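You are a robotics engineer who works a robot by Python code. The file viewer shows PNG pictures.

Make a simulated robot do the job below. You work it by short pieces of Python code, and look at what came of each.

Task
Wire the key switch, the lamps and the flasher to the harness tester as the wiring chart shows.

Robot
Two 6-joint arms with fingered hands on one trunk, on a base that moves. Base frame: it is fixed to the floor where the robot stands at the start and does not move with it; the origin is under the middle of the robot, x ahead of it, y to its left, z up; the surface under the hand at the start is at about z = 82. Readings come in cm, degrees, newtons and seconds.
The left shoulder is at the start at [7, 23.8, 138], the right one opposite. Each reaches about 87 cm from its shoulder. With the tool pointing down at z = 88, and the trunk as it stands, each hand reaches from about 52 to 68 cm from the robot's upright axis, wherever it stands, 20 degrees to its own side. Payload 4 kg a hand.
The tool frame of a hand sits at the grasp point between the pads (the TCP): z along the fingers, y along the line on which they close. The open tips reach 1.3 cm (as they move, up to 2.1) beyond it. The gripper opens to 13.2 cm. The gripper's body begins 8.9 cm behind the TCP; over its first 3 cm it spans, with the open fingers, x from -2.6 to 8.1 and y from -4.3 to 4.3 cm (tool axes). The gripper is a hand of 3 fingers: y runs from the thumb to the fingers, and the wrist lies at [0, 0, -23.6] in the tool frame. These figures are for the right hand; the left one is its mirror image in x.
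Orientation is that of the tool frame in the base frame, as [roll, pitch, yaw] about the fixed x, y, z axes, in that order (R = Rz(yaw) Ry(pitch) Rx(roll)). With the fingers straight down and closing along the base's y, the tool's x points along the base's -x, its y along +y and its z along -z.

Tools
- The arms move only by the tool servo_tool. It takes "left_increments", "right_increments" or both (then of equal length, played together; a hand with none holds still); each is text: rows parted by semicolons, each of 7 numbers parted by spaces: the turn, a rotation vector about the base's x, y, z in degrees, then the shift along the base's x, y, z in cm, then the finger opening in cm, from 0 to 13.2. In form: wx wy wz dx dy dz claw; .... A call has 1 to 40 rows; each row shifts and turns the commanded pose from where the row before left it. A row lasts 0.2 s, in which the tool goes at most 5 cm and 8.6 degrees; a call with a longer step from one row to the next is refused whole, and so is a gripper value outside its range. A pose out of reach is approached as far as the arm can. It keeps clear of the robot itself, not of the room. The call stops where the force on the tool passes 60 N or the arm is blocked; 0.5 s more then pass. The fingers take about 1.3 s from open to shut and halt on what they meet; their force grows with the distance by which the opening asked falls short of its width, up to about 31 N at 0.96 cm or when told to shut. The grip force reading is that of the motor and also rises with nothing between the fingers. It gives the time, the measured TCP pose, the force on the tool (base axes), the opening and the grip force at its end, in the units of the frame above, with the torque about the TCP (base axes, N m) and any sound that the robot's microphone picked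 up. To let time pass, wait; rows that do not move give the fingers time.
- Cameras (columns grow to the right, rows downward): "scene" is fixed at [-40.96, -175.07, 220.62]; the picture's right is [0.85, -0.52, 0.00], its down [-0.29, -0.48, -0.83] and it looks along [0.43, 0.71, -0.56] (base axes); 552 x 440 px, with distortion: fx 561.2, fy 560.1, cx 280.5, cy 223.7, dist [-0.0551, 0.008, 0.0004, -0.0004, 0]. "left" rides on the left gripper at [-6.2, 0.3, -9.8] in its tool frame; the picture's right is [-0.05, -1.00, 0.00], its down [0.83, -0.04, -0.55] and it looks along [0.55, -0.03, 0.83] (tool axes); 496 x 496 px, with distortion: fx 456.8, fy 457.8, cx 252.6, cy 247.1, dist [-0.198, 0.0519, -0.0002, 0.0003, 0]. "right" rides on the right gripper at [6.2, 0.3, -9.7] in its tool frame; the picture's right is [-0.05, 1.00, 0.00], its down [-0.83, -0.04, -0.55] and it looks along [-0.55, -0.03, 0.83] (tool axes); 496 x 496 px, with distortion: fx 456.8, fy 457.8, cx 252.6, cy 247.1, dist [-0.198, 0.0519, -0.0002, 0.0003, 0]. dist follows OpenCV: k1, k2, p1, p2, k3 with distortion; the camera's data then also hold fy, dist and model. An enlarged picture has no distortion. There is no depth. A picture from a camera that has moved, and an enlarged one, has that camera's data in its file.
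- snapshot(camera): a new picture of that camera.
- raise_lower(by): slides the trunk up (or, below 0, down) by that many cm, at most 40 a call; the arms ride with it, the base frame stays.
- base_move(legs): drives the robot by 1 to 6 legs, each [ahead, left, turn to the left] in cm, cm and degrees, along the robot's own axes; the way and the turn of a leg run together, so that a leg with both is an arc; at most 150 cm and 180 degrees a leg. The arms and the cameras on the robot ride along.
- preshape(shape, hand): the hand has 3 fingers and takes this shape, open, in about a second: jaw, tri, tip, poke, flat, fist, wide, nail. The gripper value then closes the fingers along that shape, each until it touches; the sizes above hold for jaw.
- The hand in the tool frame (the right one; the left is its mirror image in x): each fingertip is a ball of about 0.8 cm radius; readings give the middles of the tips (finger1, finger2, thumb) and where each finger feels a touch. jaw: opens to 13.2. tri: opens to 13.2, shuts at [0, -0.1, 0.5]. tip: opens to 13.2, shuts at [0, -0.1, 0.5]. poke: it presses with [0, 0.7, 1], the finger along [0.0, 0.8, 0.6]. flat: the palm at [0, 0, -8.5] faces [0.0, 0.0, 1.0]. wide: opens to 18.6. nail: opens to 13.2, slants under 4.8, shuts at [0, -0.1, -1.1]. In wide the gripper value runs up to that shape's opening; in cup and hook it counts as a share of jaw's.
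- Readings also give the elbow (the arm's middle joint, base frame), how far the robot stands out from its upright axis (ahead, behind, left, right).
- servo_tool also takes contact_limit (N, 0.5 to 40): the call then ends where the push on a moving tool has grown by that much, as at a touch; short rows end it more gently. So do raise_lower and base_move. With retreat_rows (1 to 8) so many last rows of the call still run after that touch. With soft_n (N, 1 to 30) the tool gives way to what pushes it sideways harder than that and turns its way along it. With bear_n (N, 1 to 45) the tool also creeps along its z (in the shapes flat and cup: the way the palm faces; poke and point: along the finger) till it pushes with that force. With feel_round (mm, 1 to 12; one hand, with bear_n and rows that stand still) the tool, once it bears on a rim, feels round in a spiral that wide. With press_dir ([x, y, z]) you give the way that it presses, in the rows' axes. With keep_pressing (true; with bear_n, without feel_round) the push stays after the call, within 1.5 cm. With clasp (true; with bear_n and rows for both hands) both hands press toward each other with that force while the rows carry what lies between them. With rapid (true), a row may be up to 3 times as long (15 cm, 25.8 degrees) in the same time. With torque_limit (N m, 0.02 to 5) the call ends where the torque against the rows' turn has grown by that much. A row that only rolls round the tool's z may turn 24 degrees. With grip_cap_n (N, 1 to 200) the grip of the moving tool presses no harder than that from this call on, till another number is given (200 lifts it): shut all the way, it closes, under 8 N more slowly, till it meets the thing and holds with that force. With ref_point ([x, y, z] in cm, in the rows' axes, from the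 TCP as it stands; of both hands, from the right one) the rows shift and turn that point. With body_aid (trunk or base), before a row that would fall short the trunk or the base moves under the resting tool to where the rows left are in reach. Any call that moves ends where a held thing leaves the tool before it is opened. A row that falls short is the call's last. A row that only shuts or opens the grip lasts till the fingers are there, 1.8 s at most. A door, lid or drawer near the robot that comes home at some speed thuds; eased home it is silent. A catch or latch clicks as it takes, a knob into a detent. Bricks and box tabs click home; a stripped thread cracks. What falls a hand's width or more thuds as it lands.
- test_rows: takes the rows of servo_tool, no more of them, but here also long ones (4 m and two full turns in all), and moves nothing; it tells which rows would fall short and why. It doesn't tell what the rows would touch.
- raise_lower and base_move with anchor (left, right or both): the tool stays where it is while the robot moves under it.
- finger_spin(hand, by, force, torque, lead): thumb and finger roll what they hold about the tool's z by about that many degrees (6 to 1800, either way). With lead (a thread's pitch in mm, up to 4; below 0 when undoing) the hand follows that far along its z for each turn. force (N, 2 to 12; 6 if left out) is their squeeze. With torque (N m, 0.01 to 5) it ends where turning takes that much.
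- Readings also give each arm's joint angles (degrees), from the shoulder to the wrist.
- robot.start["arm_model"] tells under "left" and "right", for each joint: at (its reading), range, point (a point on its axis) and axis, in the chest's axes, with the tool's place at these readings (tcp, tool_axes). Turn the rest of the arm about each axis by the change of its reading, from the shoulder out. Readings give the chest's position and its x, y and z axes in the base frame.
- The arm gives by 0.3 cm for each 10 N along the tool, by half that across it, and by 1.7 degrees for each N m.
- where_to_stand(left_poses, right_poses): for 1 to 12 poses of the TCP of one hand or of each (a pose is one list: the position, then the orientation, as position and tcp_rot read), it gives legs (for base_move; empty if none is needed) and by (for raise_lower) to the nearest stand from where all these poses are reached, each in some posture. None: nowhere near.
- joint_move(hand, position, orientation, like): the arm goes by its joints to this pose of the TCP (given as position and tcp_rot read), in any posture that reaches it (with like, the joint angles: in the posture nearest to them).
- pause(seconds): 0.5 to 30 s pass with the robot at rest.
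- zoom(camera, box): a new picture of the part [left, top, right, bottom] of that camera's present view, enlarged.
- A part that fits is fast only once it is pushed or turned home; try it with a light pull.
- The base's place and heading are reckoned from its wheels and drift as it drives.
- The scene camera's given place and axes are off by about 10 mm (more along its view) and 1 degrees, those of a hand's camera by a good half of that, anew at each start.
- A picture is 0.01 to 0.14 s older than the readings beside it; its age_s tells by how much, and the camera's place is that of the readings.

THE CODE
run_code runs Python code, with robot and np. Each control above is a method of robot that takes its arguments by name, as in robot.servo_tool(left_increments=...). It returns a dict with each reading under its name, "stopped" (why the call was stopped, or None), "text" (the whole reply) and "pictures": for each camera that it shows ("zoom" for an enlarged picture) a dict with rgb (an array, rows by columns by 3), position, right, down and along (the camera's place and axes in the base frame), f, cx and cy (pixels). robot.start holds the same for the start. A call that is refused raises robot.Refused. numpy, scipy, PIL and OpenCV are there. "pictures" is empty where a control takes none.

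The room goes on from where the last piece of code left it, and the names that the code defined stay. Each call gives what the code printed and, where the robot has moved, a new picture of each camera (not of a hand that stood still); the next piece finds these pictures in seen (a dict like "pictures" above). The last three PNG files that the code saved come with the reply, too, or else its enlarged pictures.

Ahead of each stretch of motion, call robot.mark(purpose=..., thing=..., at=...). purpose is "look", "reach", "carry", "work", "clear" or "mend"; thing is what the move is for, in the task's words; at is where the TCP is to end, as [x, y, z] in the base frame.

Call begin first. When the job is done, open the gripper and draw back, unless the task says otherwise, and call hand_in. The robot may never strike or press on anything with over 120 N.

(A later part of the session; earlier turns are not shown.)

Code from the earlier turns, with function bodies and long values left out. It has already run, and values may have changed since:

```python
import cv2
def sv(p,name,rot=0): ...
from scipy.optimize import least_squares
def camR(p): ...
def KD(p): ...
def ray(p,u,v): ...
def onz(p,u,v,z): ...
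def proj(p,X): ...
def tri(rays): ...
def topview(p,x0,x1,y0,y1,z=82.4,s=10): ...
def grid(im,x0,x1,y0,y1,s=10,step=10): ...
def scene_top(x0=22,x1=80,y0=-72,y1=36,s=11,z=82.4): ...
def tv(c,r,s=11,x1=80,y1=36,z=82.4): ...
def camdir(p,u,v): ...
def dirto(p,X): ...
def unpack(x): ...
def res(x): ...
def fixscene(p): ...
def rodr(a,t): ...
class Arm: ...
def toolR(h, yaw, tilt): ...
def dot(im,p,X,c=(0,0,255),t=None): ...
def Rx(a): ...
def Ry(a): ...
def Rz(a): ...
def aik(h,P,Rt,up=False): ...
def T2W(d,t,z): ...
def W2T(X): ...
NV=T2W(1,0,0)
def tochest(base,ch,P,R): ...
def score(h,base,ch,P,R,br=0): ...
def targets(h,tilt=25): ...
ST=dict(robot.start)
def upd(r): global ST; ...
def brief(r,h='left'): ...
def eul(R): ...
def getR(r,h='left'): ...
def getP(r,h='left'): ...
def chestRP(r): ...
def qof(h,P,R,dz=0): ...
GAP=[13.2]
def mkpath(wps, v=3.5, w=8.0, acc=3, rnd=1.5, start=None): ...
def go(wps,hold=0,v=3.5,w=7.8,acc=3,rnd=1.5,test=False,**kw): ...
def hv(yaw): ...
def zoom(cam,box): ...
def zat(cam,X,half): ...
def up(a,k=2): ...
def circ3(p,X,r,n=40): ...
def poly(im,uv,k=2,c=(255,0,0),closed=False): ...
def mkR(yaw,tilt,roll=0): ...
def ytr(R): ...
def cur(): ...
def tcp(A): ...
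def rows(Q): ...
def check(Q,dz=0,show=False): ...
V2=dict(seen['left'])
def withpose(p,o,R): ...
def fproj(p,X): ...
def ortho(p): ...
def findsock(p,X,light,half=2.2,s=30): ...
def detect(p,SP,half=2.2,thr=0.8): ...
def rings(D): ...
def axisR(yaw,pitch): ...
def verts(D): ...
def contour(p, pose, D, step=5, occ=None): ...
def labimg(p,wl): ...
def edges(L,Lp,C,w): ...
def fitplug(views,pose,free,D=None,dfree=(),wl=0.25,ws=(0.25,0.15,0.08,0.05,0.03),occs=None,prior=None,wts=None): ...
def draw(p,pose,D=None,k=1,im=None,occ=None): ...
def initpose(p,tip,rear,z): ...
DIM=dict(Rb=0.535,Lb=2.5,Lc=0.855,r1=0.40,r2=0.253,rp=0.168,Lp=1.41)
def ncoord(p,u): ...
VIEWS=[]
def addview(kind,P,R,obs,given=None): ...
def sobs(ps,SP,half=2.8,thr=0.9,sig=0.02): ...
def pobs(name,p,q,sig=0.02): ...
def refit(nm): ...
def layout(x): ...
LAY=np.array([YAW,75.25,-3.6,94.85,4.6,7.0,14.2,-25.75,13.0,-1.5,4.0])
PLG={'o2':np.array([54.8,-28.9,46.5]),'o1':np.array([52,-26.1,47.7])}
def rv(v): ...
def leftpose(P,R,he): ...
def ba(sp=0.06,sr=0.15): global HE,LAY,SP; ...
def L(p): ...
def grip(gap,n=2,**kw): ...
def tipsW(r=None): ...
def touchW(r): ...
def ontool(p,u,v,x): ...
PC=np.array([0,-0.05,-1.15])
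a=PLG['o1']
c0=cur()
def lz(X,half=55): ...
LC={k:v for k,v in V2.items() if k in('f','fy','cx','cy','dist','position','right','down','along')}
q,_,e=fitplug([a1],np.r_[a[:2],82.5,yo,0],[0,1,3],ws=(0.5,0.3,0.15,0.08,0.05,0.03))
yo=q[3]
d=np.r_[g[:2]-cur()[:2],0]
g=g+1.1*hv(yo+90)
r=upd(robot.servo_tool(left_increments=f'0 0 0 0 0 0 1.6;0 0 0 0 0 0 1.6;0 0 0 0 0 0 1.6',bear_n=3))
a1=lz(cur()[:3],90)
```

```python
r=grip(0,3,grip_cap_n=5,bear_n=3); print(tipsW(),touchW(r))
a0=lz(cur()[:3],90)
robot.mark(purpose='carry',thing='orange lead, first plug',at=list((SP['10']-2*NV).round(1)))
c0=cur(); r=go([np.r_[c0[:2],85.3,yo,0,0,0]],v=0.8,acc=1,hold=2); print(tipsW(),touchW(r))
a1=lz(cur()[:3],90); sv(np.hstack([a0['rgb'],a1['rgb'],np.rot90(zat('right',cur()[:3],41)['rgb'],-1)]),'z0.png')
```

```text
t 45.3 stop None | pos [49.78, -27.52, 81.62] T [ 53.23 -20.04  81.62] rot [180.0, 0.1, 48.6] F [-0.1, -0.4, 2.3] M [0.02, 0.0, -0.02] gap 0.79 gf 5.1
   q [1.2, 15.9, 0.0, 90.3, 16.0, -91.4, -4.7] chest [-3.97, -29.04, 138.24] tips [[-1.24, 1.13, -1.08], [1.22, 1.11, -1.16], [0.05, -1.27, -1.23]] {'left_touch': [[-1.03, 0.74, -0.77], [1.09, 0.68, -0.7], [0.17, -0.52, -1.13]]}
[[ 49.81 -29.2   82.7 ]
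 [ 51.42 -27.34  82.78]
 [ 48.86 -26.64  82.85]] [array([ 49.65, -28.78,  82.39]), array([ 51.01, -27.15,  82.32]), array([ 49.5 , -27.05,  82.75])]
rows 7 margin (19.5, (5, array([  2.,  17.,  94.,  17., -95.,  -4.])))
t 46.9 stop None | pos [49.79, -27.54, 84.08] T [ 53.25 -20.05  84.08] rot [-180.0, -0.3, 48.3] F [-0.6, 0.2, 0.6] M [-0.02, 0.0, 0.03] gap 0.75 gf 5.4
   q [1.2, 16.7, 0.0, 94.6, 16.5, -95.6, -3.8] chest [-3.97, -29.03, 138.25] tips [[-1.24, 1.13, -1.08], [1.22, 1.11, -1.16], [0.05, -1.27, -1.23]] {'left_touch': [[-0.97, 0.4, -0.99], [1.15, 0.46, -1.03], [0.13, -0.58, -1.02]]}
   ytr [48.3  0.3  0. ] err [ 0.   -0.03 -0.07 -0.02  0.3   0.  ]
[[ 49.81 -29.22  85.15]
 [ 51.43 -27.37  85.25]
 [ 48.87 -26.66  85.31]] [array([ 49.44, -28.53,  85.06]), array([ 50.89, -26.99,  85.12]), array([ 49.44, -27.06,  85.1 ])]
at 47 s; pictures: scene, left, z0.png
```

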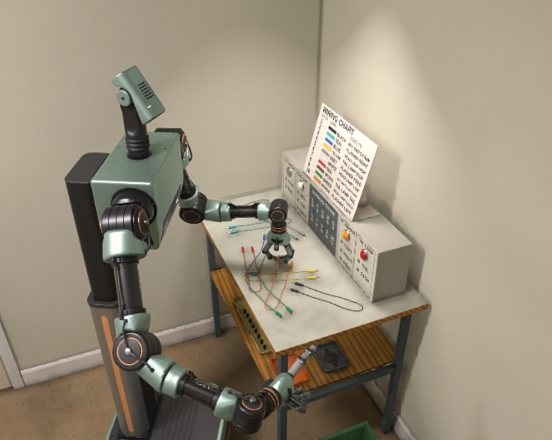

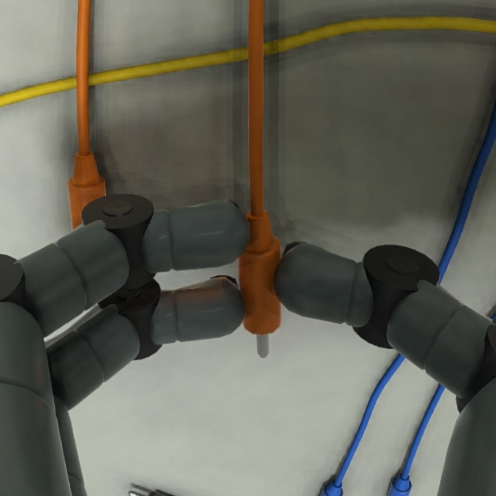

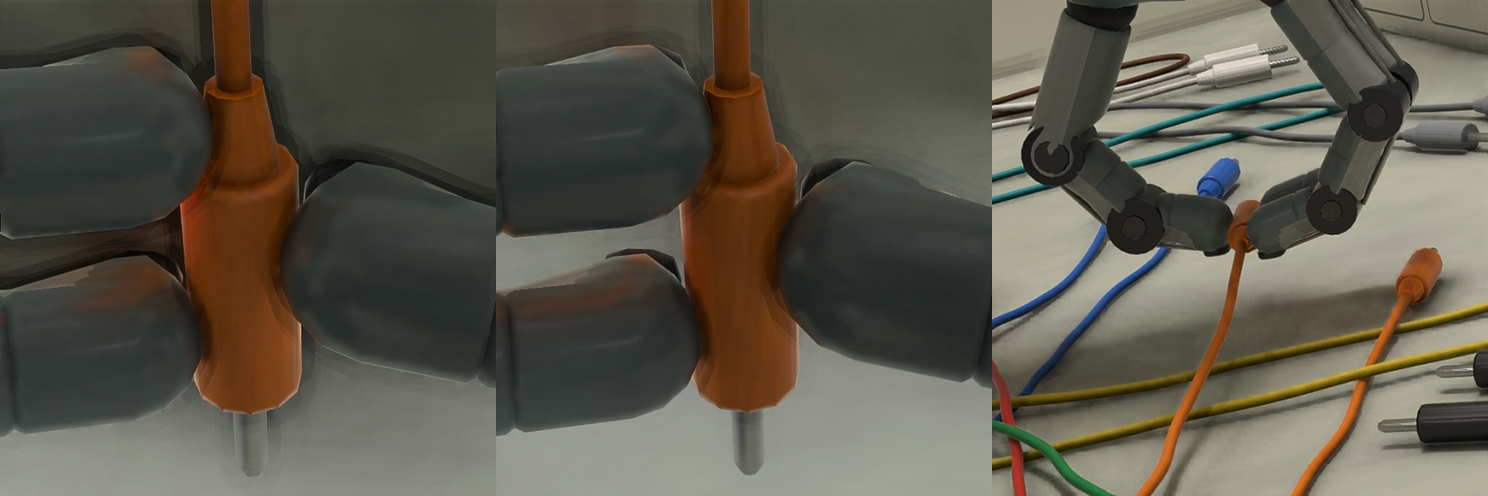

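```python
def occmask(p,r=None,rad=0.93,which=(0,1,2)):
    r=r or ST; m=np.zeros(p['rgb'].shape[:2],np.uint8); P=getP(r);R=getR(r)
    for i in which:
        t=np.array(r['left_fingertips'][i]); sg=-1 if i==2 else 1
        ch=[t+[0,-0.05*sg,-0.05],t+[0,1.95*sg,-0.65],t+[0,3.8*sg,-2.8]]
        for A,B,ra in ((ch[0],ch[1],rad),(ch[1],ch[2],1.15)):
            pts=np.r_[circ3(p,P+R@A,ra,16),circ3(p,P+R@B,1.1,16)]
            cv2.fillConvexPoly(m,cv2.convexHull(np.clip(pts,-3000,3000).astype(np.int32)),1)
    return m>0
def pose2(X,d): return np.r_[X,np.degrees(np.arctan2(d[1],d[0])),np.degrees(np.arcsin(d[2]/np.linalg.norm(d)))]
def toTool(q,r=None):
    r=r or ST; R=getR(r); return R.T@(q[:3]-getP(r)),R.T@axisR(*q[3:5])[:,0]
def toWorld(H,r=None):
    r=r or ST; R=getR(r); return pose2(getP(r)+R@H[0],R@H[1])
H0=(np.array([1.85,-0.1,-0.9]),np.array([1,0,0.]))
q,_,e=fitplug([a1],toWorld(H0),[0,1,2,3,4],occs=[occmask(a1)],ws=(0.4,0.25,0.15,0.08,0.05,0.03)); HELD=toTool(q); print(q,e,HELD)
im0=draw(a1,q,occ=occmask(a1))
YAW=LAY[0]; TN=Rz(YAW); NV=hv(YAW); TV=hv(YAW+90)
def handfor(tip,tilt,roll=0,H=None,yaw=None):
    # hand pose that puts the pin tip at tip, with the plug's heading along the panel normal
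    H=H or HELD; y=YAW if yaw is None else yaw; y0=y
    for _ in range(4):
        d=mkR(y,tilt,roll)@H[1]; y+=y0-np.degrees(np.arctan2(d[1],d[0]))
    R=mkR(y,tilt,roll); return np.r_[tip-R@(H[0]+DIM['Lp']*H[1]-PC),y,tilt,roll]
A=handfor(SP['10']-3.0*NV,12); c0=cur()
r=go([np.r_[c0[:2]+0.25*(A[:2]-c0[:2]),88,c0[3]-15,3,0,0],np.r_[A,0]],v=2.0,w=6,hold=2)
```

```text
[ 50.89 -26.01  84.87  54.1    0.55] 0.0012730887691521824 (array([ 1.88, -0.2 , -0.78]), array([ 0.99, -0.1 , -0.  ]))
rows 16 margin (17.2, (4, array([  8.,  16.,  91.,  14., -98., -19.])))
t 50.2 stop None | pos [65.68, -31.59, 86.57] T [ 69.71 -21.25  86.57] rot [-179.6, -11.9, -14.6] F [0.1, -0.2, -0.6] M [0.01, -0.02, 0.01] gap 0.67 gf 4.9
   q [22.8, 17.4, 0.0, 69.2, 12.5, -81.5, -73.8] chest [-3.85, -29.03, 138.18] tips [[-1.24, 1.13, -1.08], [1.22, 1.11, -1.16], [0.03, -1.17, -1.18]] {'left_touch': [[-0.95, 0.56, -0.92], [1.17, 0.37, -0.89], [0.09, -0.51, -1.03]]}
   ytr [-14.52  11.9    0.39] err [-0.09  0.02  0.08  0.14 -0.1   0.39]
at 50 s; pictures: scene, left
```

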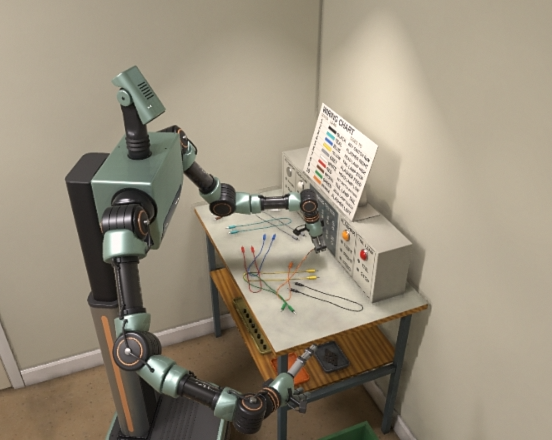

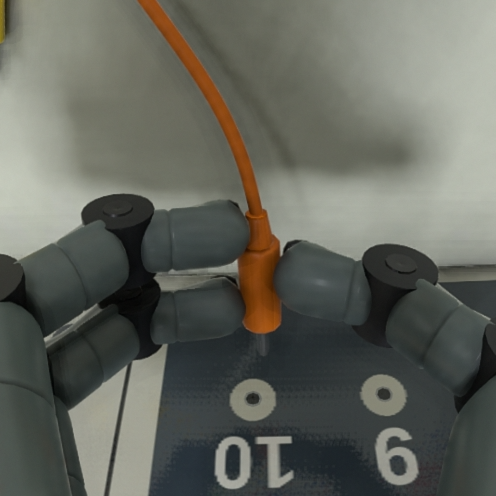

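```python
def rawlz(X,half=55):
    p=dict(LC); p['P']=getP(ST);p['R']=getR(ST); u=fproj(L(p),X); u=np.clip(u,half,496-half)
    return zoom('left',[u[0]-half,u[1]-half,u[0]+half,u[1]+half])
def leftsock(ks,add=True,half=50):
    obs=[];out={}
    for k in ks:
        p=dict(LC); p['P']=getP(ST);p['R']=getR(ST); u=fproj(L(p),SP[k])
        if u.min()<15 or u.max()>481: continue
        z=L(rawlz(SP[k],half)); uu,s=findsock(z,SP[k],k.isdigit(),1.8)
        if s>0.88:
            obs.append((k,ncoord(z,uu),0.015)); o,d=ray(z,*uu); X=o+d*((SP[k]-o)@NV)/(d@NV); out[k]=X-SP[k]
        print('  sock',k,round(s,2),None if k not in out else W2T(out[k]))
    if add and obs: addview('left',getP(ST),getR(ST),obs)
    return out
RC={k:v for k,v in seen['right'].items() if k!='rgb'} if 'right' in seen else None
RPOSE=[list(VIEWS[2]['pose'])]
def rz(X,half=41):
    p=withpose(LC,*RPOSE[0]); u=np.clip(fproj(p,X),half,496-half)
    return withpose(zoom('right',[u[0]-half,u[1]-half,u[0]+half,u[1]+half]),*RPOSE[0])
def regright(z,verbose=True):
    D=detect(z,SP,2.2,0.88)
    if not D: print('  no socket in side view'); return z
    A=np.array([camR(z).T@ray(z,*v[0])[1] for v in D.values()]); B=np.array([(SP[k]-z['position'])/np.linalg.norm(SP[k]-z['position']) for k in D])
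    R0=camR(z)
    f=lambda x: np.r_[((A@(R0@rv(x)).T)-B).ravel()*80/0.02,x[2]/0.1]
    s=least_squares(f,np.zeros(3),loss='soft_l1'); R=R0@rv(s.x); RPOSE[0][1]=R
    if verbose: print('  side view',list(D),s.x,np.abs(s.fun[:-1]).max().round(1))
    return withpose(z,z['position'],R)
leftsock(['10','9','8','5'])
ba(); RPOSE=[list(VIEWS[2]['pose'])]
YAW=LAY[0]; TN=Rz(YAW); NV=hv(YAW); TV=hv(YAW+90)
a1=lz(cur()[:3]+1.0*NV,90); zr_=regright(rz(SP['10']-3*NV))
q,_,e=fitplug([a1],toWorld(HELD),[0,1,2,3,4],occs=[occmask(a1)],ws=(0.25,0.15,0.08,0.05,0.03)); print(q,e,toTool(q))
sv(np.hstack([draw(a1,q,occ=occmask(a1)),np.rot90(draw(zr_,q),-1),np.rot90(up(draw(zr_,q)[170:335,170:335].copy(),3),-1)[np.r_[0:495,494]]]),'z0.png')
```

```text
sock 10 0.97 [-0.   -0.42 -0.05]
  sock 9 0.98 [ 0.   -0.43 -0.03]
rms 0.29 LAY [ -8.95  75.79  -2.94  95.09   4.6    7.    14.16 -25.79  13.    -1.5    4.  ] 
 sd [0.27 0.15 0.33 0.1 ] HE [-0.56  0.21 -0.47  0.21  0.35  0.01] sd [0.07 0.07 0.1  0.15 0.25 0.19] zplug 82.56 0.1 {'o2': array([ 54.52, -29.61,  46.61]), 'o1': array([ 51.68, -26.78,  47.68])}
   left 12 [ 0.01 -0.07 -0.02 -0.01  0.07  0.03]
   left 9 [-0.01  0.02  0.02  0.03 -0.01 -0.  ]
   right 22 [-0.43  0.21  0.15 -0.56  0.11 -0.22]
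   scene 28 [-0.94  1.01 -0.32  0.07 -0.04 -0.55]
   left 2 [ 0.    0.03 -0.   -0.02  0.    0.02]
  side view ['4', '5', '10', 'LEFT', 'RIGHT', 'FEED'] [ 0.01  0.   -0.  ] 0.6
[ 67.21 -31.78  87.85  -8.32  12.41] 0.0011619033284011814 (array([ 1.76, -0.2 , -0.94]), array([ 0.99, -0.11, -0.01]))
at 53 s; pictures: z0.png
```

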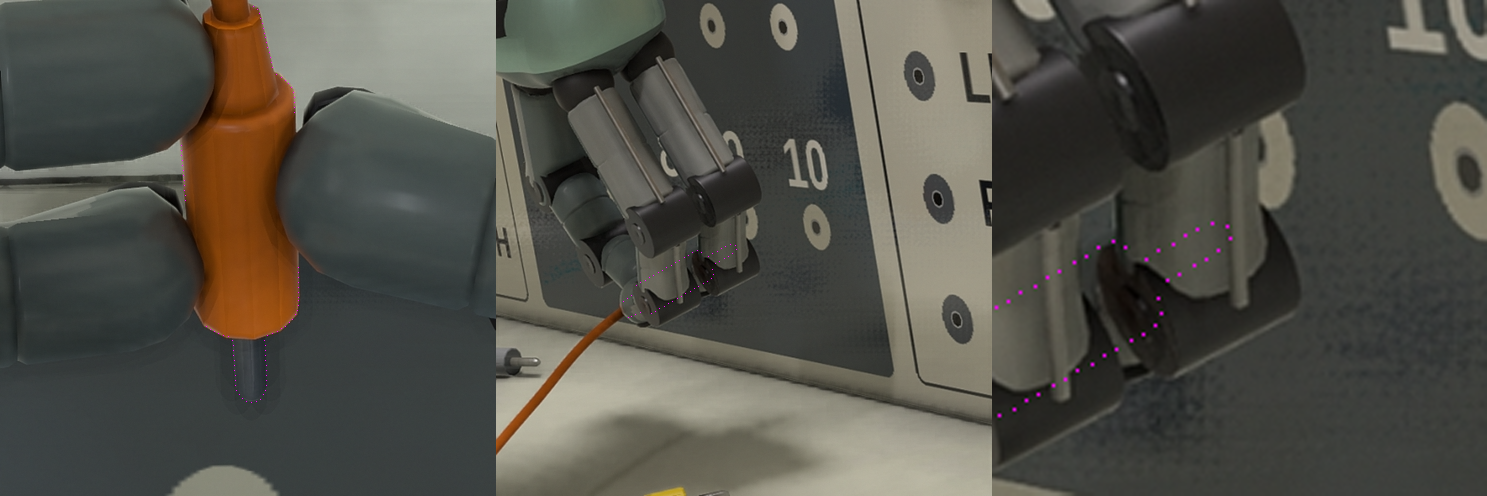

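```python
HELD=toTool(q)
def tipnow(): return getP(ST)+getR(ST)@(HELD[0]+DIM['Lp']*HELD[1])
def rel(k): return W2T(tipnow()-SP[k])
A=handfor(SP['10']-0.45*NV-[0,0,0.05],12)
r=go([np.r_[A,0]],v=0.8,acc=2,hold=2); print('tip rel',rel('10'))
leftsock(['10','9'])
def viewins(k,fit=True,side=True):
    global HELD
    a1=lz(cur()[:3]+1.6*NV,100); q=toWorld(HELD)
    if fit:
        q,_,e=fitplug([a1],q,[0,1,2,3,4],occs=[occmask(a1)],ws=(0.25,0.15,0.08,0.05,0.03)); HELD=toTool(q); print('plug',q,round(e,4),HELD,'tip rel',rel(k))
    im=draw(a1,q,occ=occmask(a1)); poly(im,fproj(a1,np.array([SP[k]+0.78*(np.cos(t)*TV+np.sin(t)*np.array([0,0,1])) for t in np.linspace(0,6.3,30)])),1,(0,255,0))
    ims=[im]
    if side: ims.append(np.rot90(rz(SP[k]-2*NV)['rgb'],-1))
    sv(np.hstack(ims),'z0.png')
viewins('10')
```

```text
rows 8 margin (34.0, (0, array([ 23.,  17.,  68.,  12., -81., -74.])))
t 54.6 stop None | pos [68.3, -32.45, 86.48] T [ 72.52 -21.43  86.48] rot [-180.0, -12.0, -15.5] F [0.8, -0.1, -0.9] M [-0.01, -0.04, 0.02] gap 0.67 gf 5.3
   q [28.5, 17.1, 0.0, 60.1, 12.3, -77.9, -76.9] chest [-3.84, -29.03, 138.18] tips [[-1.24, 1.13, -1.08], [1.22, 1.11, -1.16], [0.03, -1.17, -1.18]] {'left_touch': [[-0.98, 0.53, -0.97], [1.12, 0.37, -0.85], [0.1, -0.49, -0.95]]}
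   ytr [-15.5  12.    0. ] err [ 0.09 -0.06  0.03 -0.26  0.    0.  ]
tip rel [-0.35 -0.06 -0.02]
  sock 10 0.89 [-0.   -0.05  0.09]
  sock 9 0.41 None
plug [ 69.81 -32.66  87.78  -9.19  13.46] 0.0014 (array([ 1.75, -0.2 , -0.96]), array([ 0.99, -0.11, -0.03])) tip rel [-0.37 -0.07  0.02]
at 56 s; pictures: scene, left, z0.png
```

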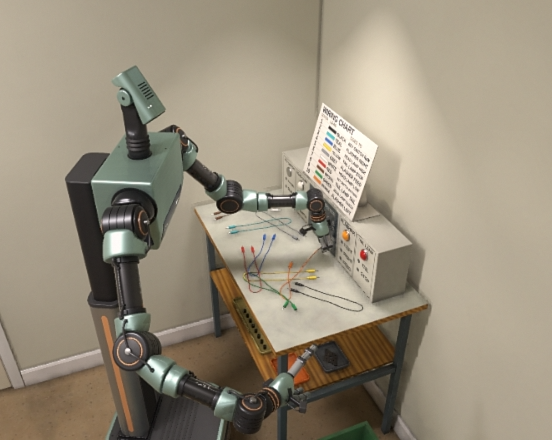

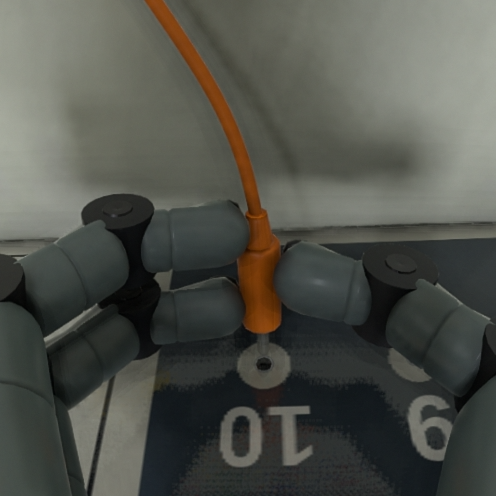

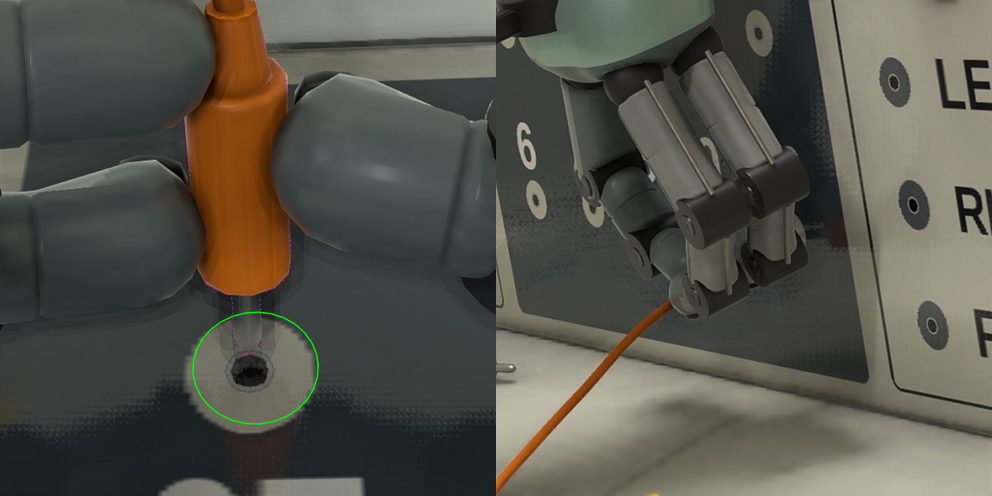

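```python
robot.mark(purpose='work',thing='orange plug into tester 10',at=list((SP['10']-2.2*NV-[0,0,1]).round(1)))
def mv(steps,gap=None,show=True,**kw):
    # steps: rows of (d,t,z[,tilt change]) in panel axes; turning is about the pinch
    c=cur(); Q=[np.r_[c,GAP[0]]]
    for s in steps:
        s=np.r_[s,np.zeros(6-len(s))]; n=Q[-1].copy(); n[:3]+=T2W(*s[:3]); n[4]+=s[3]; n[5]+=s[4]; n[3]+=s[5]
        if gap is not None: n[6]=gap
        Q.append(n)
    r=upd(robot.servo_tool(left_increments=';'.join(rows(np.array(Q))),**kw)); GAP[0]=Q[-1][6]
    if show: print('t',r['clock'],'moved',W2T(cur()[:3]-c[:3]),'ytr',cur()[3:],'F',W2T(r['left_force']),'gap',r['left_finger_gap'],'gf',r['left_gripper_force'],'stop',r['stopped'],[l for l in r['text'].split('\n') if any(w in l for w in('sound','click','heard','felt','slid'))])
    return r
r=mv([(0.12,0,0.012)]*8,contact_limit=3); print('tip rel',rel('10'),touchW(r))
viewins('10')
```

```text
t 57.8 moved [ 0.58 -0.01  0.  ] ytr [-15.5  12.    0. ] F [-1.8 -1.4 -0.8] gap 0.65 gf 3.9 stop stopped in row 8 (left hand): the force on the tool changed by as much as was asked; the commanded pose now lies on the row's line, as far along as the tool got []
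tip rel [ 0.21 -0.08  0.02] [array([ 67.75, -32.75,  87.1 ]), array([ 69.67, -33.17,  87.53]), array([ 68.96, -32.01,  87.48])]
plug [ 70.27 -32.73  87.83  -8.46  14.89] 0.004 (array([ 1.65, -0.2 , -1.03]), array([ 0.99, -0.12, -0.05])) tip rel [ 0.08 -0.04  0.1 ]
at 59 s; pictures: scene, left, z0.png
```

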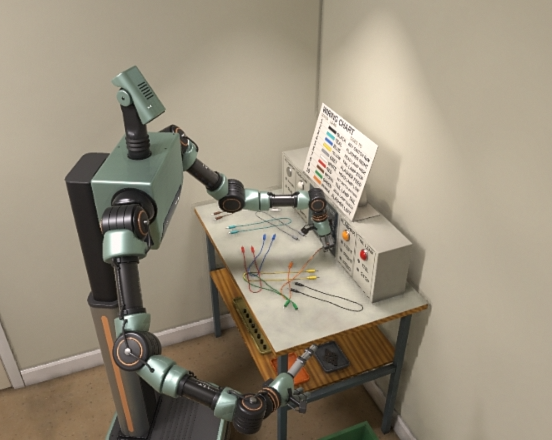

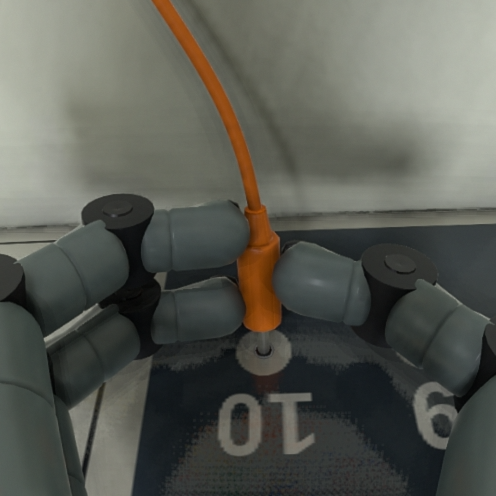

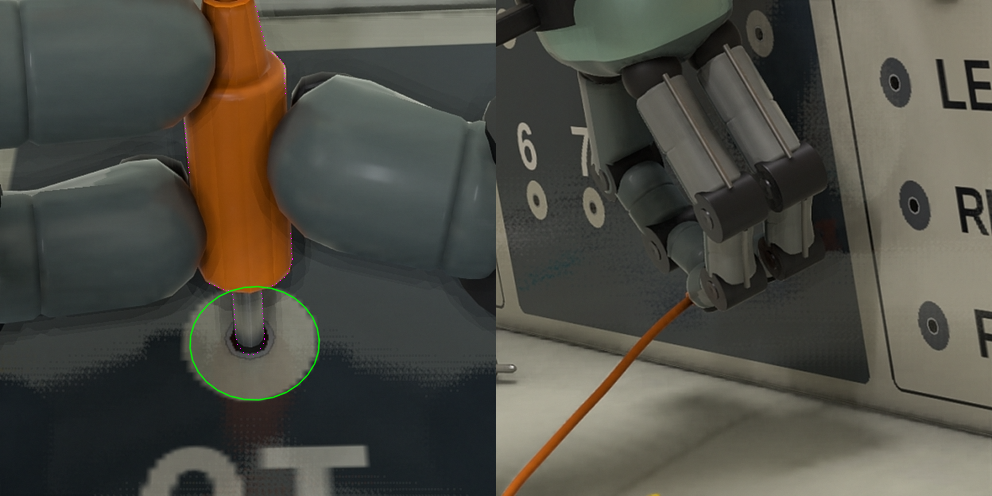

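```python
r=mv([(0,0,0.06)]*4+[(0,0,0)]*3,bear_n=3,press_dir=list(NV),grip_cap_n=6); print('tip rel',rel('10'),touchW(r))
viewins('10')
```

```text
t 60.6 moved [0.06 0.07 0.16] ytr [-15.5  12.    0. ] F [-2.69  0.99  0.8 ] gap 0.54 gf 5.7 stop None []
tip rel [0.14 0.03 0.26] [array([ 67.71, -32.74,  87.28]), array([ 69.79, -33.12,  87.72]), array([ 68.99, -31.96,  87.62])]
plug [ 70.32 -32.66  87.88  -8.25  12.1 ] 0.0043 (array([ 1.6 , -0.2 , -0.93]), array([ 0.99, -0.12, -0.  ])) tip rel [0.14 0.04 0.08]
at 61 s; pictures: scene, z0.png
```

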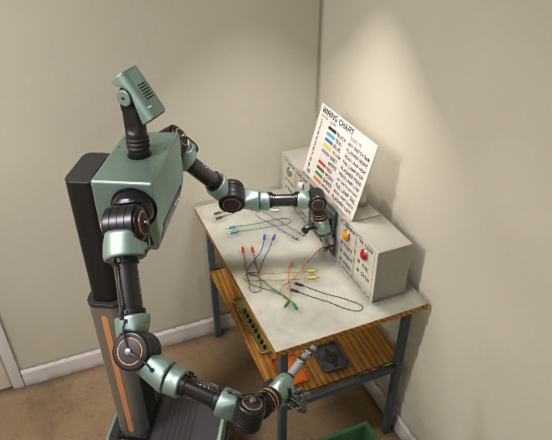

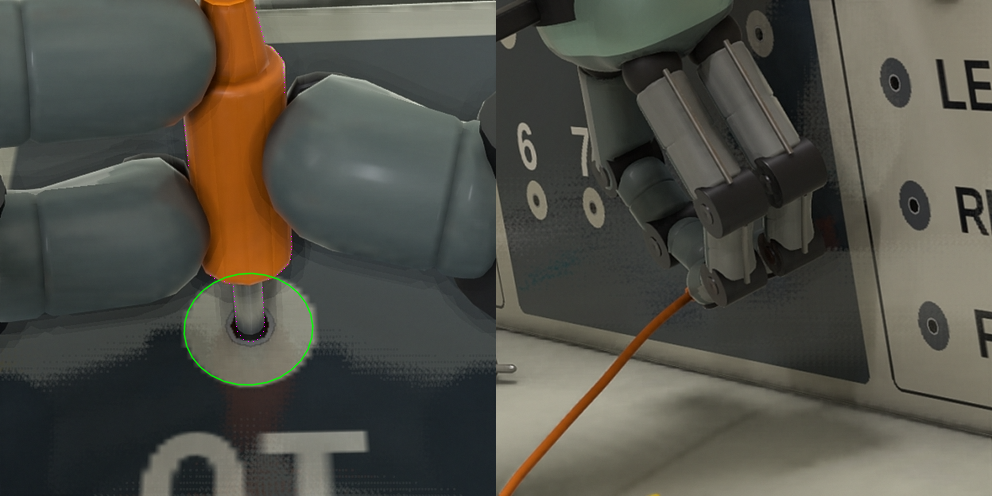

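```python
r=mv([(0,0,0.09)]*6+[(0,0,0)]*3,bear_n=3,press_dir=list(NV)); print('tip rel',rel('10'),touchW(r))
def guess(k,depth):
    # plug through the pinch toward the socket
    b=getP(ST)+getR(ST)@(HELD[0]-1.8*HELD[1]); t=SP[k]+depth*NV; d=(t-b)/np.linalg.norm(t-b); return toTool(pose2(b+1.8*d,d))
HELD=guess('10',0.2)
viewins('10')
```

```text
t 62.6 moved [ 0.27 -0.17  0.59] ytr [-15.5  12.    0. ] F [-3.07  0.22 -1.7 ] gap 0.47 gf 5.7 stop None []
tip rel [ 0.41 -0.13  0.67] [array([ 68.  , -32.9 ,  87.93]), array([ 69.77, -33.3 ,  87.95]), array([ 69.34, -32.24,  87.95])]
plug [ 70.48 -32.85  88.16  -9.27   1.34] 0.0049 (array([ 1.45, -0.2 , -0.64]), array([ 0.98, -0.11,  0.18])) tip rel [ 0.35 -0.16  0.1 ]
at 63 s; pictures: scene, left, z0.png
```

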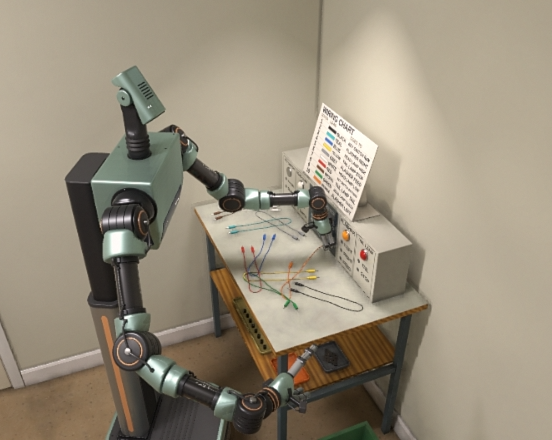

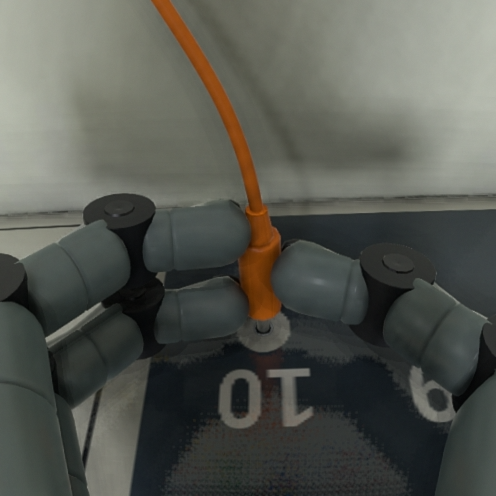

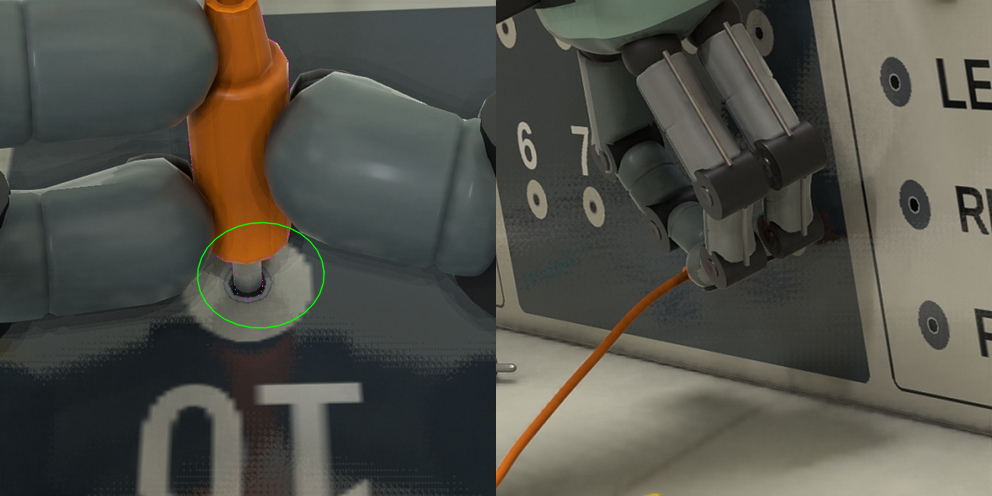

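```python
r=mv([(0,0,0)]*2,grip_cap_n=14)
r=mv([(0,0,0)]*5,bear_n=6,press_dir=list(NV)); print('tip rel',rel('10'),touchW(r),r['left_fingertips'])
viewins('10')
```

```text
t 63.2 moved [-0.    0.01  0.  ] ytr [-15.5  12.    0. ] F [-2.65  0.09  0.  ] gap 0.48 gf 14.2 stop None []
t 64.6 moved [0.06 0.13 0.  ] ytr [-15.5  12.    0. ] F [-2.8  -0.24 -0.9 ] gap 0.43 gf 13.8 stop None []
tip rel [ 0.41 -0.01  0.1 ] [array([ 68.24, -32.76,  87.73]), array([ 69.76, -33.1 ,  87.89]), array([ 69.51, -32.11,  87.82])] [[-1.22, 1.0, -1.14], [1.21, 1.1, -1.05], [-0.05, -1.07, -1.16]]
plug [ 70.24 -32.67  88.33 -10.47  -6.82] 0.0107 (array([ 1.18, -0.17, -0.88]), array([ 0.94, -0.09,  0.32])) tip rel [ 0.09 -0.04  0.07]
at 66 s; pictures: scene, left, z0.png
```

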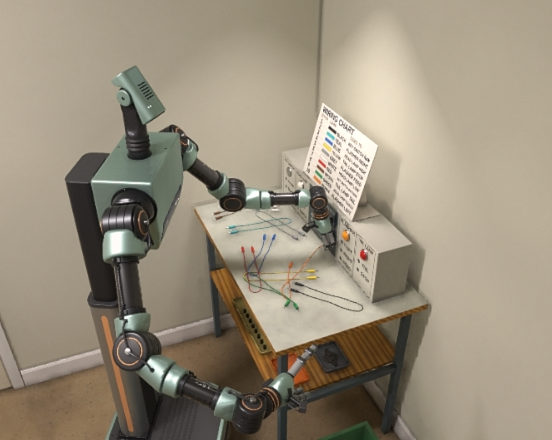

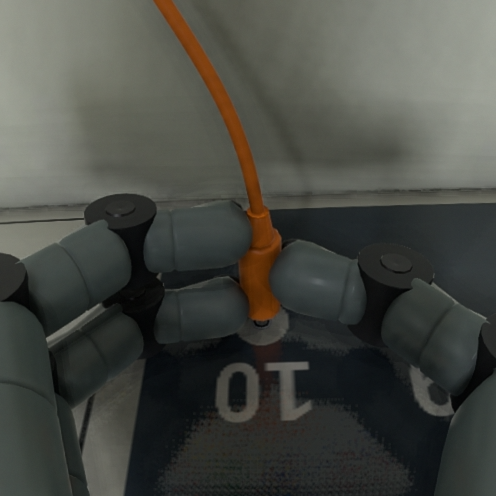

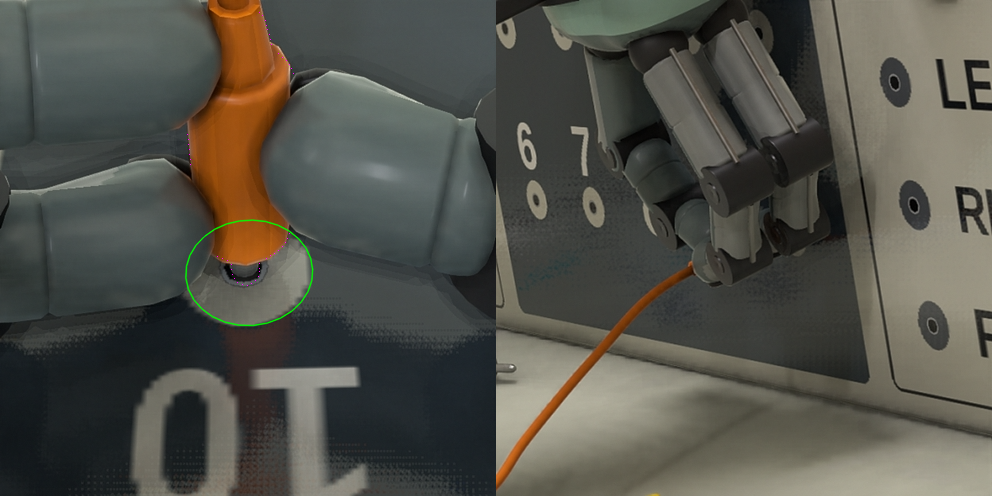

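```python
HELD=(np.array([1.45,-0.2,-0.64]),np.array([0.98,-0.11,0.18]))
a1=lz(cur()[:3]+1.0*NV,100)
q,_,e=fitplug([a1],toWorld(HELD),[0,1,2,3,4],occs=[occmask(a1,rad=1.0)],ws=(0.1,0.05,0.03)); print(q,e,toTool(q))
z1=rz(cur()[:3]+[0,0,7],70); z2=zat('scene',cur()[:3]+[0,0,6],45)
sv(np.hstack([draw(a1,q,occ=occmask(a1,rad=1.0)),np.rot90(z1['rgb'],-1),cv2.resize(z2['rgb'],(618,496))]),'z0.png')
```

```text
[ 70.61 -32.77  88.14 -10.17   2.14] 0.00207596431958087 (array([ 1.52, -0.17, -0.61]), array([ 0.98, -0.09,  0.17]))
at 66 s; pictures: z0.png
```

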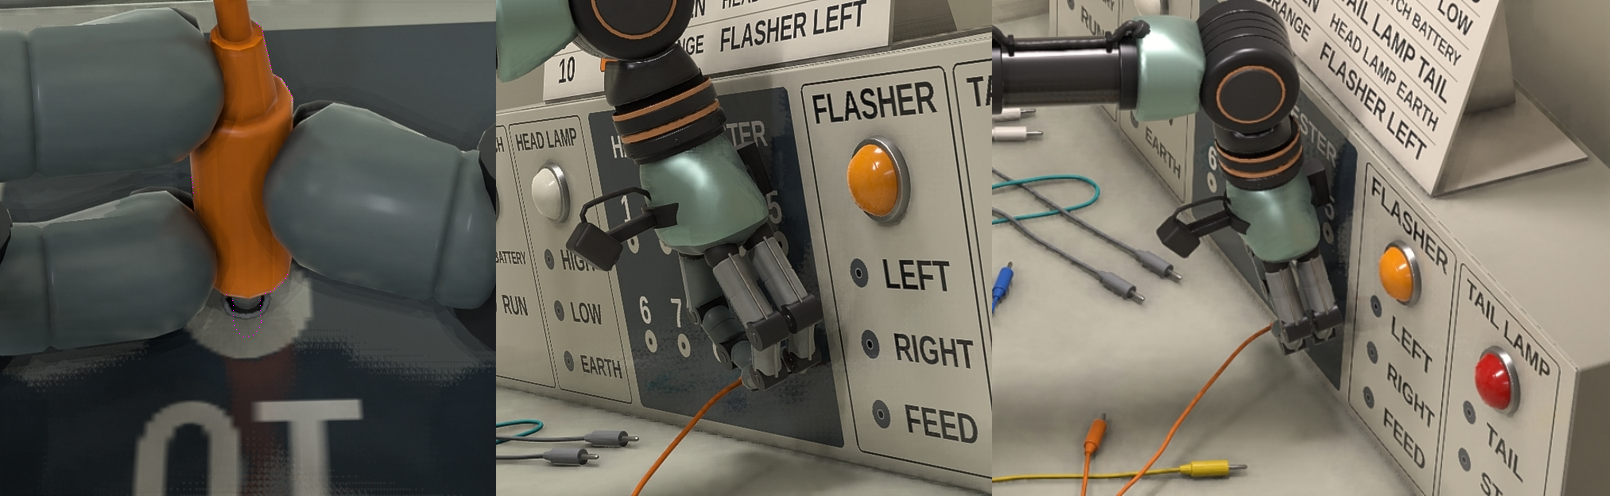

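```python
HELD=toTool(q); print('torque',W2T(ST['left_torque']))
r=mv([(0,0,0,2.5)]*4+[(0,0,0)]*6,bear_n=6,press_dir=list(NV),grip_cap_n=10); print('torque',W2T(r['left_torque']),touchW(r),r['left_fingertips'])
def faceguess(k,gapcm,pitch=0): return toTool(np.r_[SP[k]-gapcm*NV,YAW,pitch])
a1=lz(cur()[:3]+1.0*NV,100); best=None
for gp in (0.0,0.25,0.5):
    q,_,e=fitplug([a1],toWorld(faceguess('10',gp)),[0,1,2,3,4],occs=[occmask(a1,rad=1.0)],ws=(0.2,0.1,0.05,0.03)); print(W2T(q[:3]-SP['10']),q[3:],e,toTool(q))
    if best is None or e<best[0]: best=(e,q)
q=best[1]
z1=rz(cur()[:3]); z2=zat('scene',cur()[:3],35)
sv(np.hstack([draw(a1,q,occ=occmask(a1,rad=1.0)),np.rot90(z1['rgb'],-1),cv2.resize(z2['rgb'],(618,496))]),'z0.png')
```

```text
torque [0.02 0.01 0.02]
t 67.8 moved [ 0.1   0.14 -0.05] ytr [-15.47  21.7   -0.19] F [-5.21  0.29 -2.2 ] gap 0.4 gf 10.1 stop None []
torque [-0.01  0.01  0.04] [array([ 68.3 , -32.7 ,  87.86]), array([ 69.98, -33.1 ,  87.76]), array([ 70.  , -31.95,  87.92])] [[-1.22, 1.0, -1.14], [1.2, 1.0, -1.02], [0.03, -1.17, -1.31]]
[-6.86  0.12  3.18] [-0.1  -0.88] 0.0019341218075887455 (array([-2.99,  0.5 , -5.52]), array([ 0.89, -0.27,  0.37]))
[ 4.28 -0.2  -2.36] [-15.1   32.47] 0.0018982277404711232 (array([ 5.28, -0.46,  3.72]), array([ 0.98, -0.  , -0.19]))
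[-1.11  0.1   0.1 ] [-12.01  -5.12] 0.00457661050696755 (array([ 1.18, -0.14, -0.56]), array([ 0.89, -0.06,  0.45]))
at 68 s; pictures: scene, left, z0.png
```

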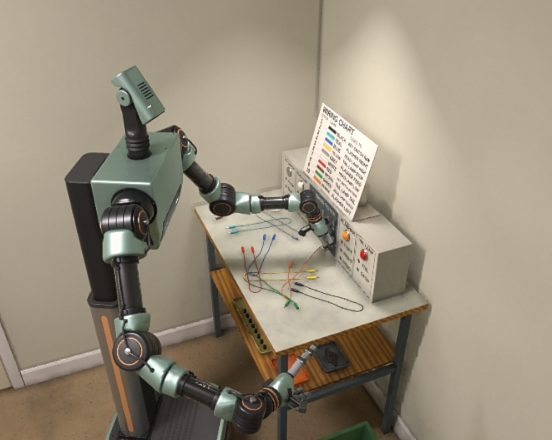

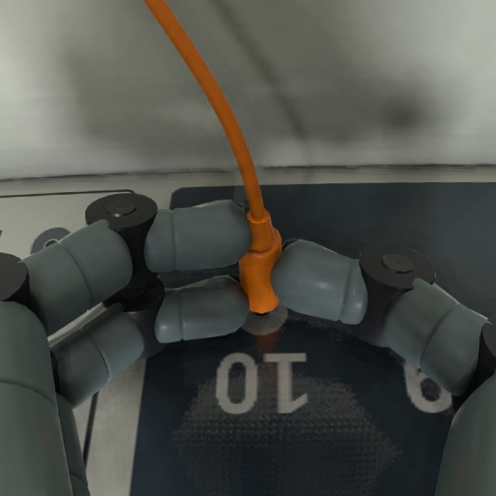

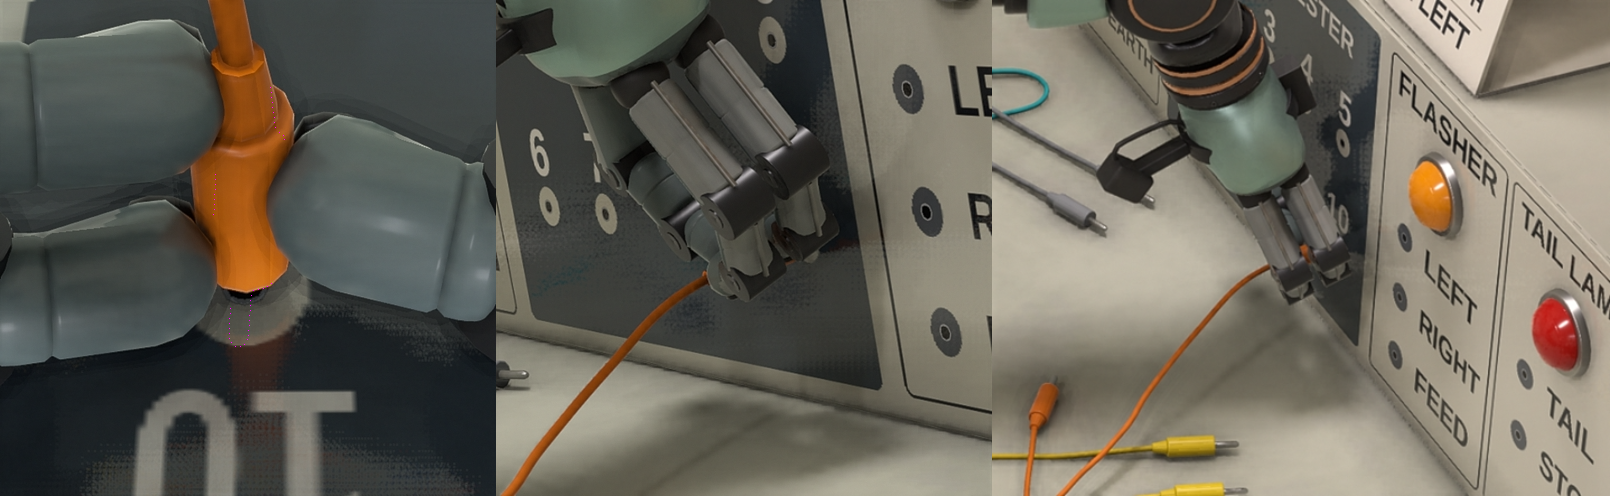

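```python
print([W2T(t-SP['10']) for t in tipsW()],[W2T(t-SP['10']) for t in touchW(r)])
r=mv([(0,0,0)]*1,gap=1.3)
r=mv([(-0.5,0,0),(-0.6,0,0),(-0.4,0,0),(0,0,0)]); print([W2T(t-SP['10']) for t in tipsW()],touchW(r))
def seatfit(k,wl=0.25,g0=(0.0,0.4,0.8),show=True):
    a1=lz(SP[k]-1.5*NV,100); oc=occmask(a1,rad=1.0); best=None
    pri=lambda q:np.r_[W2T(q[:3]-SP[k])[1:]/0.15,(q[3]-YAW)/4,q[4]/5]
    for gp in g0:
        try: q,_,e=fitplug([a1],np.r_[SP[k]-gp*NV,YAW,0],[0,1,2,3,4],occs=[oc],ws=(0.3,0.2,0.1,0.05,0.03),prior=pri,wl=wl)
        except Exception as ex: continue
        print(W2T(q[:3]-SP[k]),q[3:],round(e,4))
        if best is None or e<best[0]: best=(e,q)
    q=best[1]; z1=rz(SP[k]-2*NV); z2=zat('scene',SP[k]-2*NV,35)
    sv(np.hstack([draw(a1,q,occ=oc),np.rot90(z1['rgb'],-1),z2['rgb'][:,28:524].repeat(1,0)[np.linspace(0,442,496).astype(int)]]),'z0.png'); return q
q=seatfit('10')
```

```text
[array([-3.67, -0.75, -0.24]), array([-1.4 , -1.01,  0.54]), array([-2.34,  1.28,  0.37])] [array([-3.23, -0.33, -0.23]), array([-1.51, -0.47, -0.33]), array([-1.67,  0.67, -0.17])]
t 70.3 moved [-0.02 -0.02  0.07] ytr [-15.44  21.7   -0.09] F [-0.72  0.09  0.8 ] gap 1.29 gf 0.1 stop None []
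t 71.4 moved [-1.38 -0.24 -0.09] ytr [-15.41  22.1   -0.28] F [ 0.27  0.24 -0.6 ] gap 1.25 gf 0.1 stop None []
[array([-5.02, -1.41, -0.25]), array([-2.82, -1.71,  0.46]), array([-3.7 ,  1.36,  0.29])] [None, None, None]
[-0.52 -0.12  0.06] [-8.37  9.53] 0.0051
[-0.92 -0.13 -0.06] [-9.1   1.56] 0.0042
[-0.92 -0.13 -0.06] [-9.12  1.55] 0.0042
at 72 s; pictures: scene, left, z0.png
```

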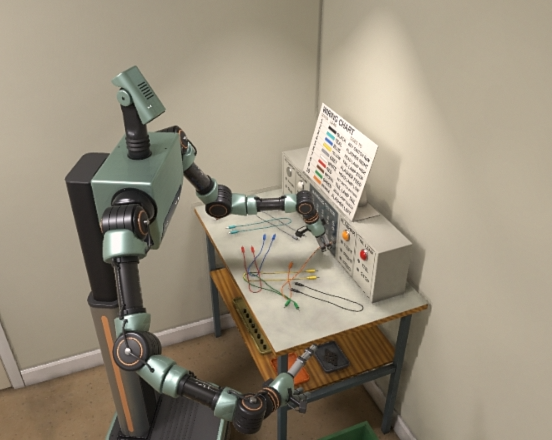

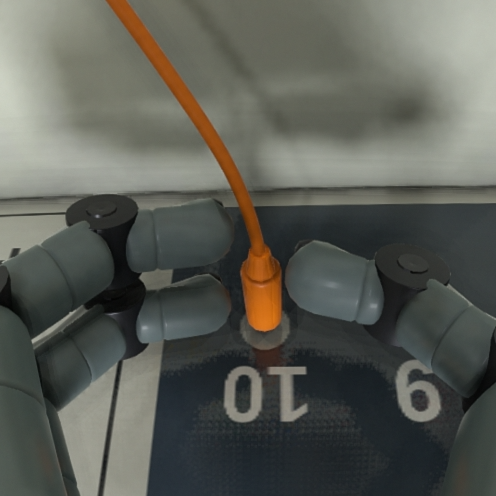

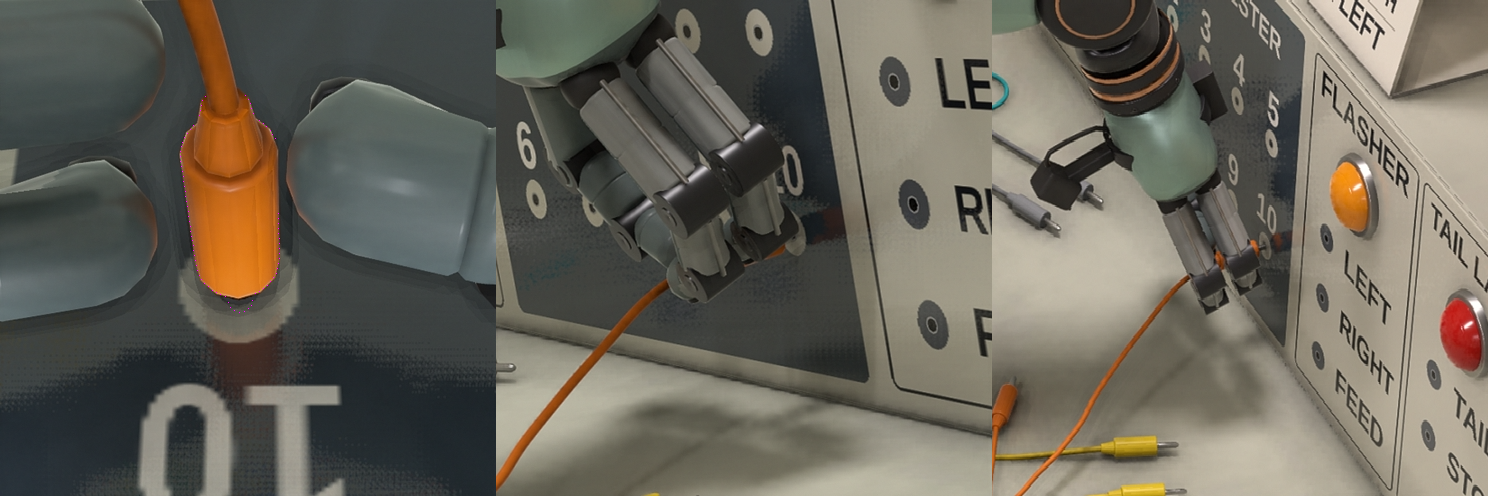

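```python
r=mv([(-0.15,0.05,-0.25),(0,0,0)])
r=mv([(0,0,0)]*1,gap=0,grip_cap_n=6); print([W2T(t-SP['10']) for t in tipsW()],[None if t is None else W2T(t-SP['10']) for t in touchW(r)])
for i in range(3):
    r=mv([(0.15,0,0)]*3,contact_limit=12); print([W2T(t-SP['10']) for t in tipsW()], W2T(r['left_torque']))
    if r['stopped']: break
print(r['text'][-300:])
a1=lz(SP['10']-1.5*NV,100); z1=rz(SP['10']-2*NV); z2=zat('scene',SP['10']-2*NV,35)
def three(a,b,c): sv(np.hstack([a,np.rot90(b['rgb'],-1),c['rgb'][:,28:524][np.linspace(0,442,496).astype(int)]]),'z0.png')
three(a1['rgb'],z1,z2)
```

```text
t 72.2 moved [-0.15  0.15 -0.21] ytr [-15.41  22.1   -0.28] F [-0.07 -0.21  0.2 ] gap 1.25 gf 0.0 stop None []
t 73.4 moved [ 0.   -0.02  0.01] ytr [-15.41  22.1   -0.28] F [ 0.5   0.69 -0.8 ] gap 0.07 gf 4.1 stop None []
[array([-5.04, -0.39, -0.55]), array([-2.98, -1.05,  0.44]), array([-3.85,  1.25,  0.04])] [None, None, array([-3.34,  0.46, -0.45])]
t 74.6 moved [ 0.35  0.01 -0.05] ytr [-15.45  22.1   -0.37] F [-6.75  0.45  0.8 ] gap 0.0 gf 5.9 stop None []
[array([-4.75, -0.14, -0.53]), array([-2.62, -1.05,  0.39]), array([-3.53,  1.09,  0.08])] [-0.02 -0.07  0.04]
t 75.7 moved [0.02 0.03 0.  ] ytr [-15.37  21.9   -0.19] F [-10.99  -0.31   0.7 ] gap 0.06 gf 6.3 stop None []
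[array([-4.8 , -0.15, -0.49]), array([-2.6 , -1.02,  0.39]), array([-3.51,  1.11,  0.08])] [-0.02 -0.09  0.03]
t 76.5 moved [ 0.66  0.01 -0.12] ytr [-15.37  21.9   -0.19] F [-12.2    0.31   1.9 ] gap 0.08 gf 5.9 stop None ['heard: snap']
[array([-4.14, -0.14, -0.61]), array([-1.94, -1.01,  0.27]), array([-2.85,  1.13, -0.04])] [-0.05 -0.16  0.05]
t the tool's z of: [90.0, -240.0]
trunk travel left (down, up): [-82.8, 11.2]
robot x, y, heading: [-4.53, -28.66, -36.3]
stands out: [63.7, 26.7, 46.8, 63.4]
chest position: [-4.1, -29.0, 138.26]
chest axes: [[0.8023, -0.5969, -0.0008], [0.5969, 0.8023, 0.0013], [-0.0001, -0.0016, 1.0]]
heard: snap
at 77 s; pictures: scene, left, z0.png
```

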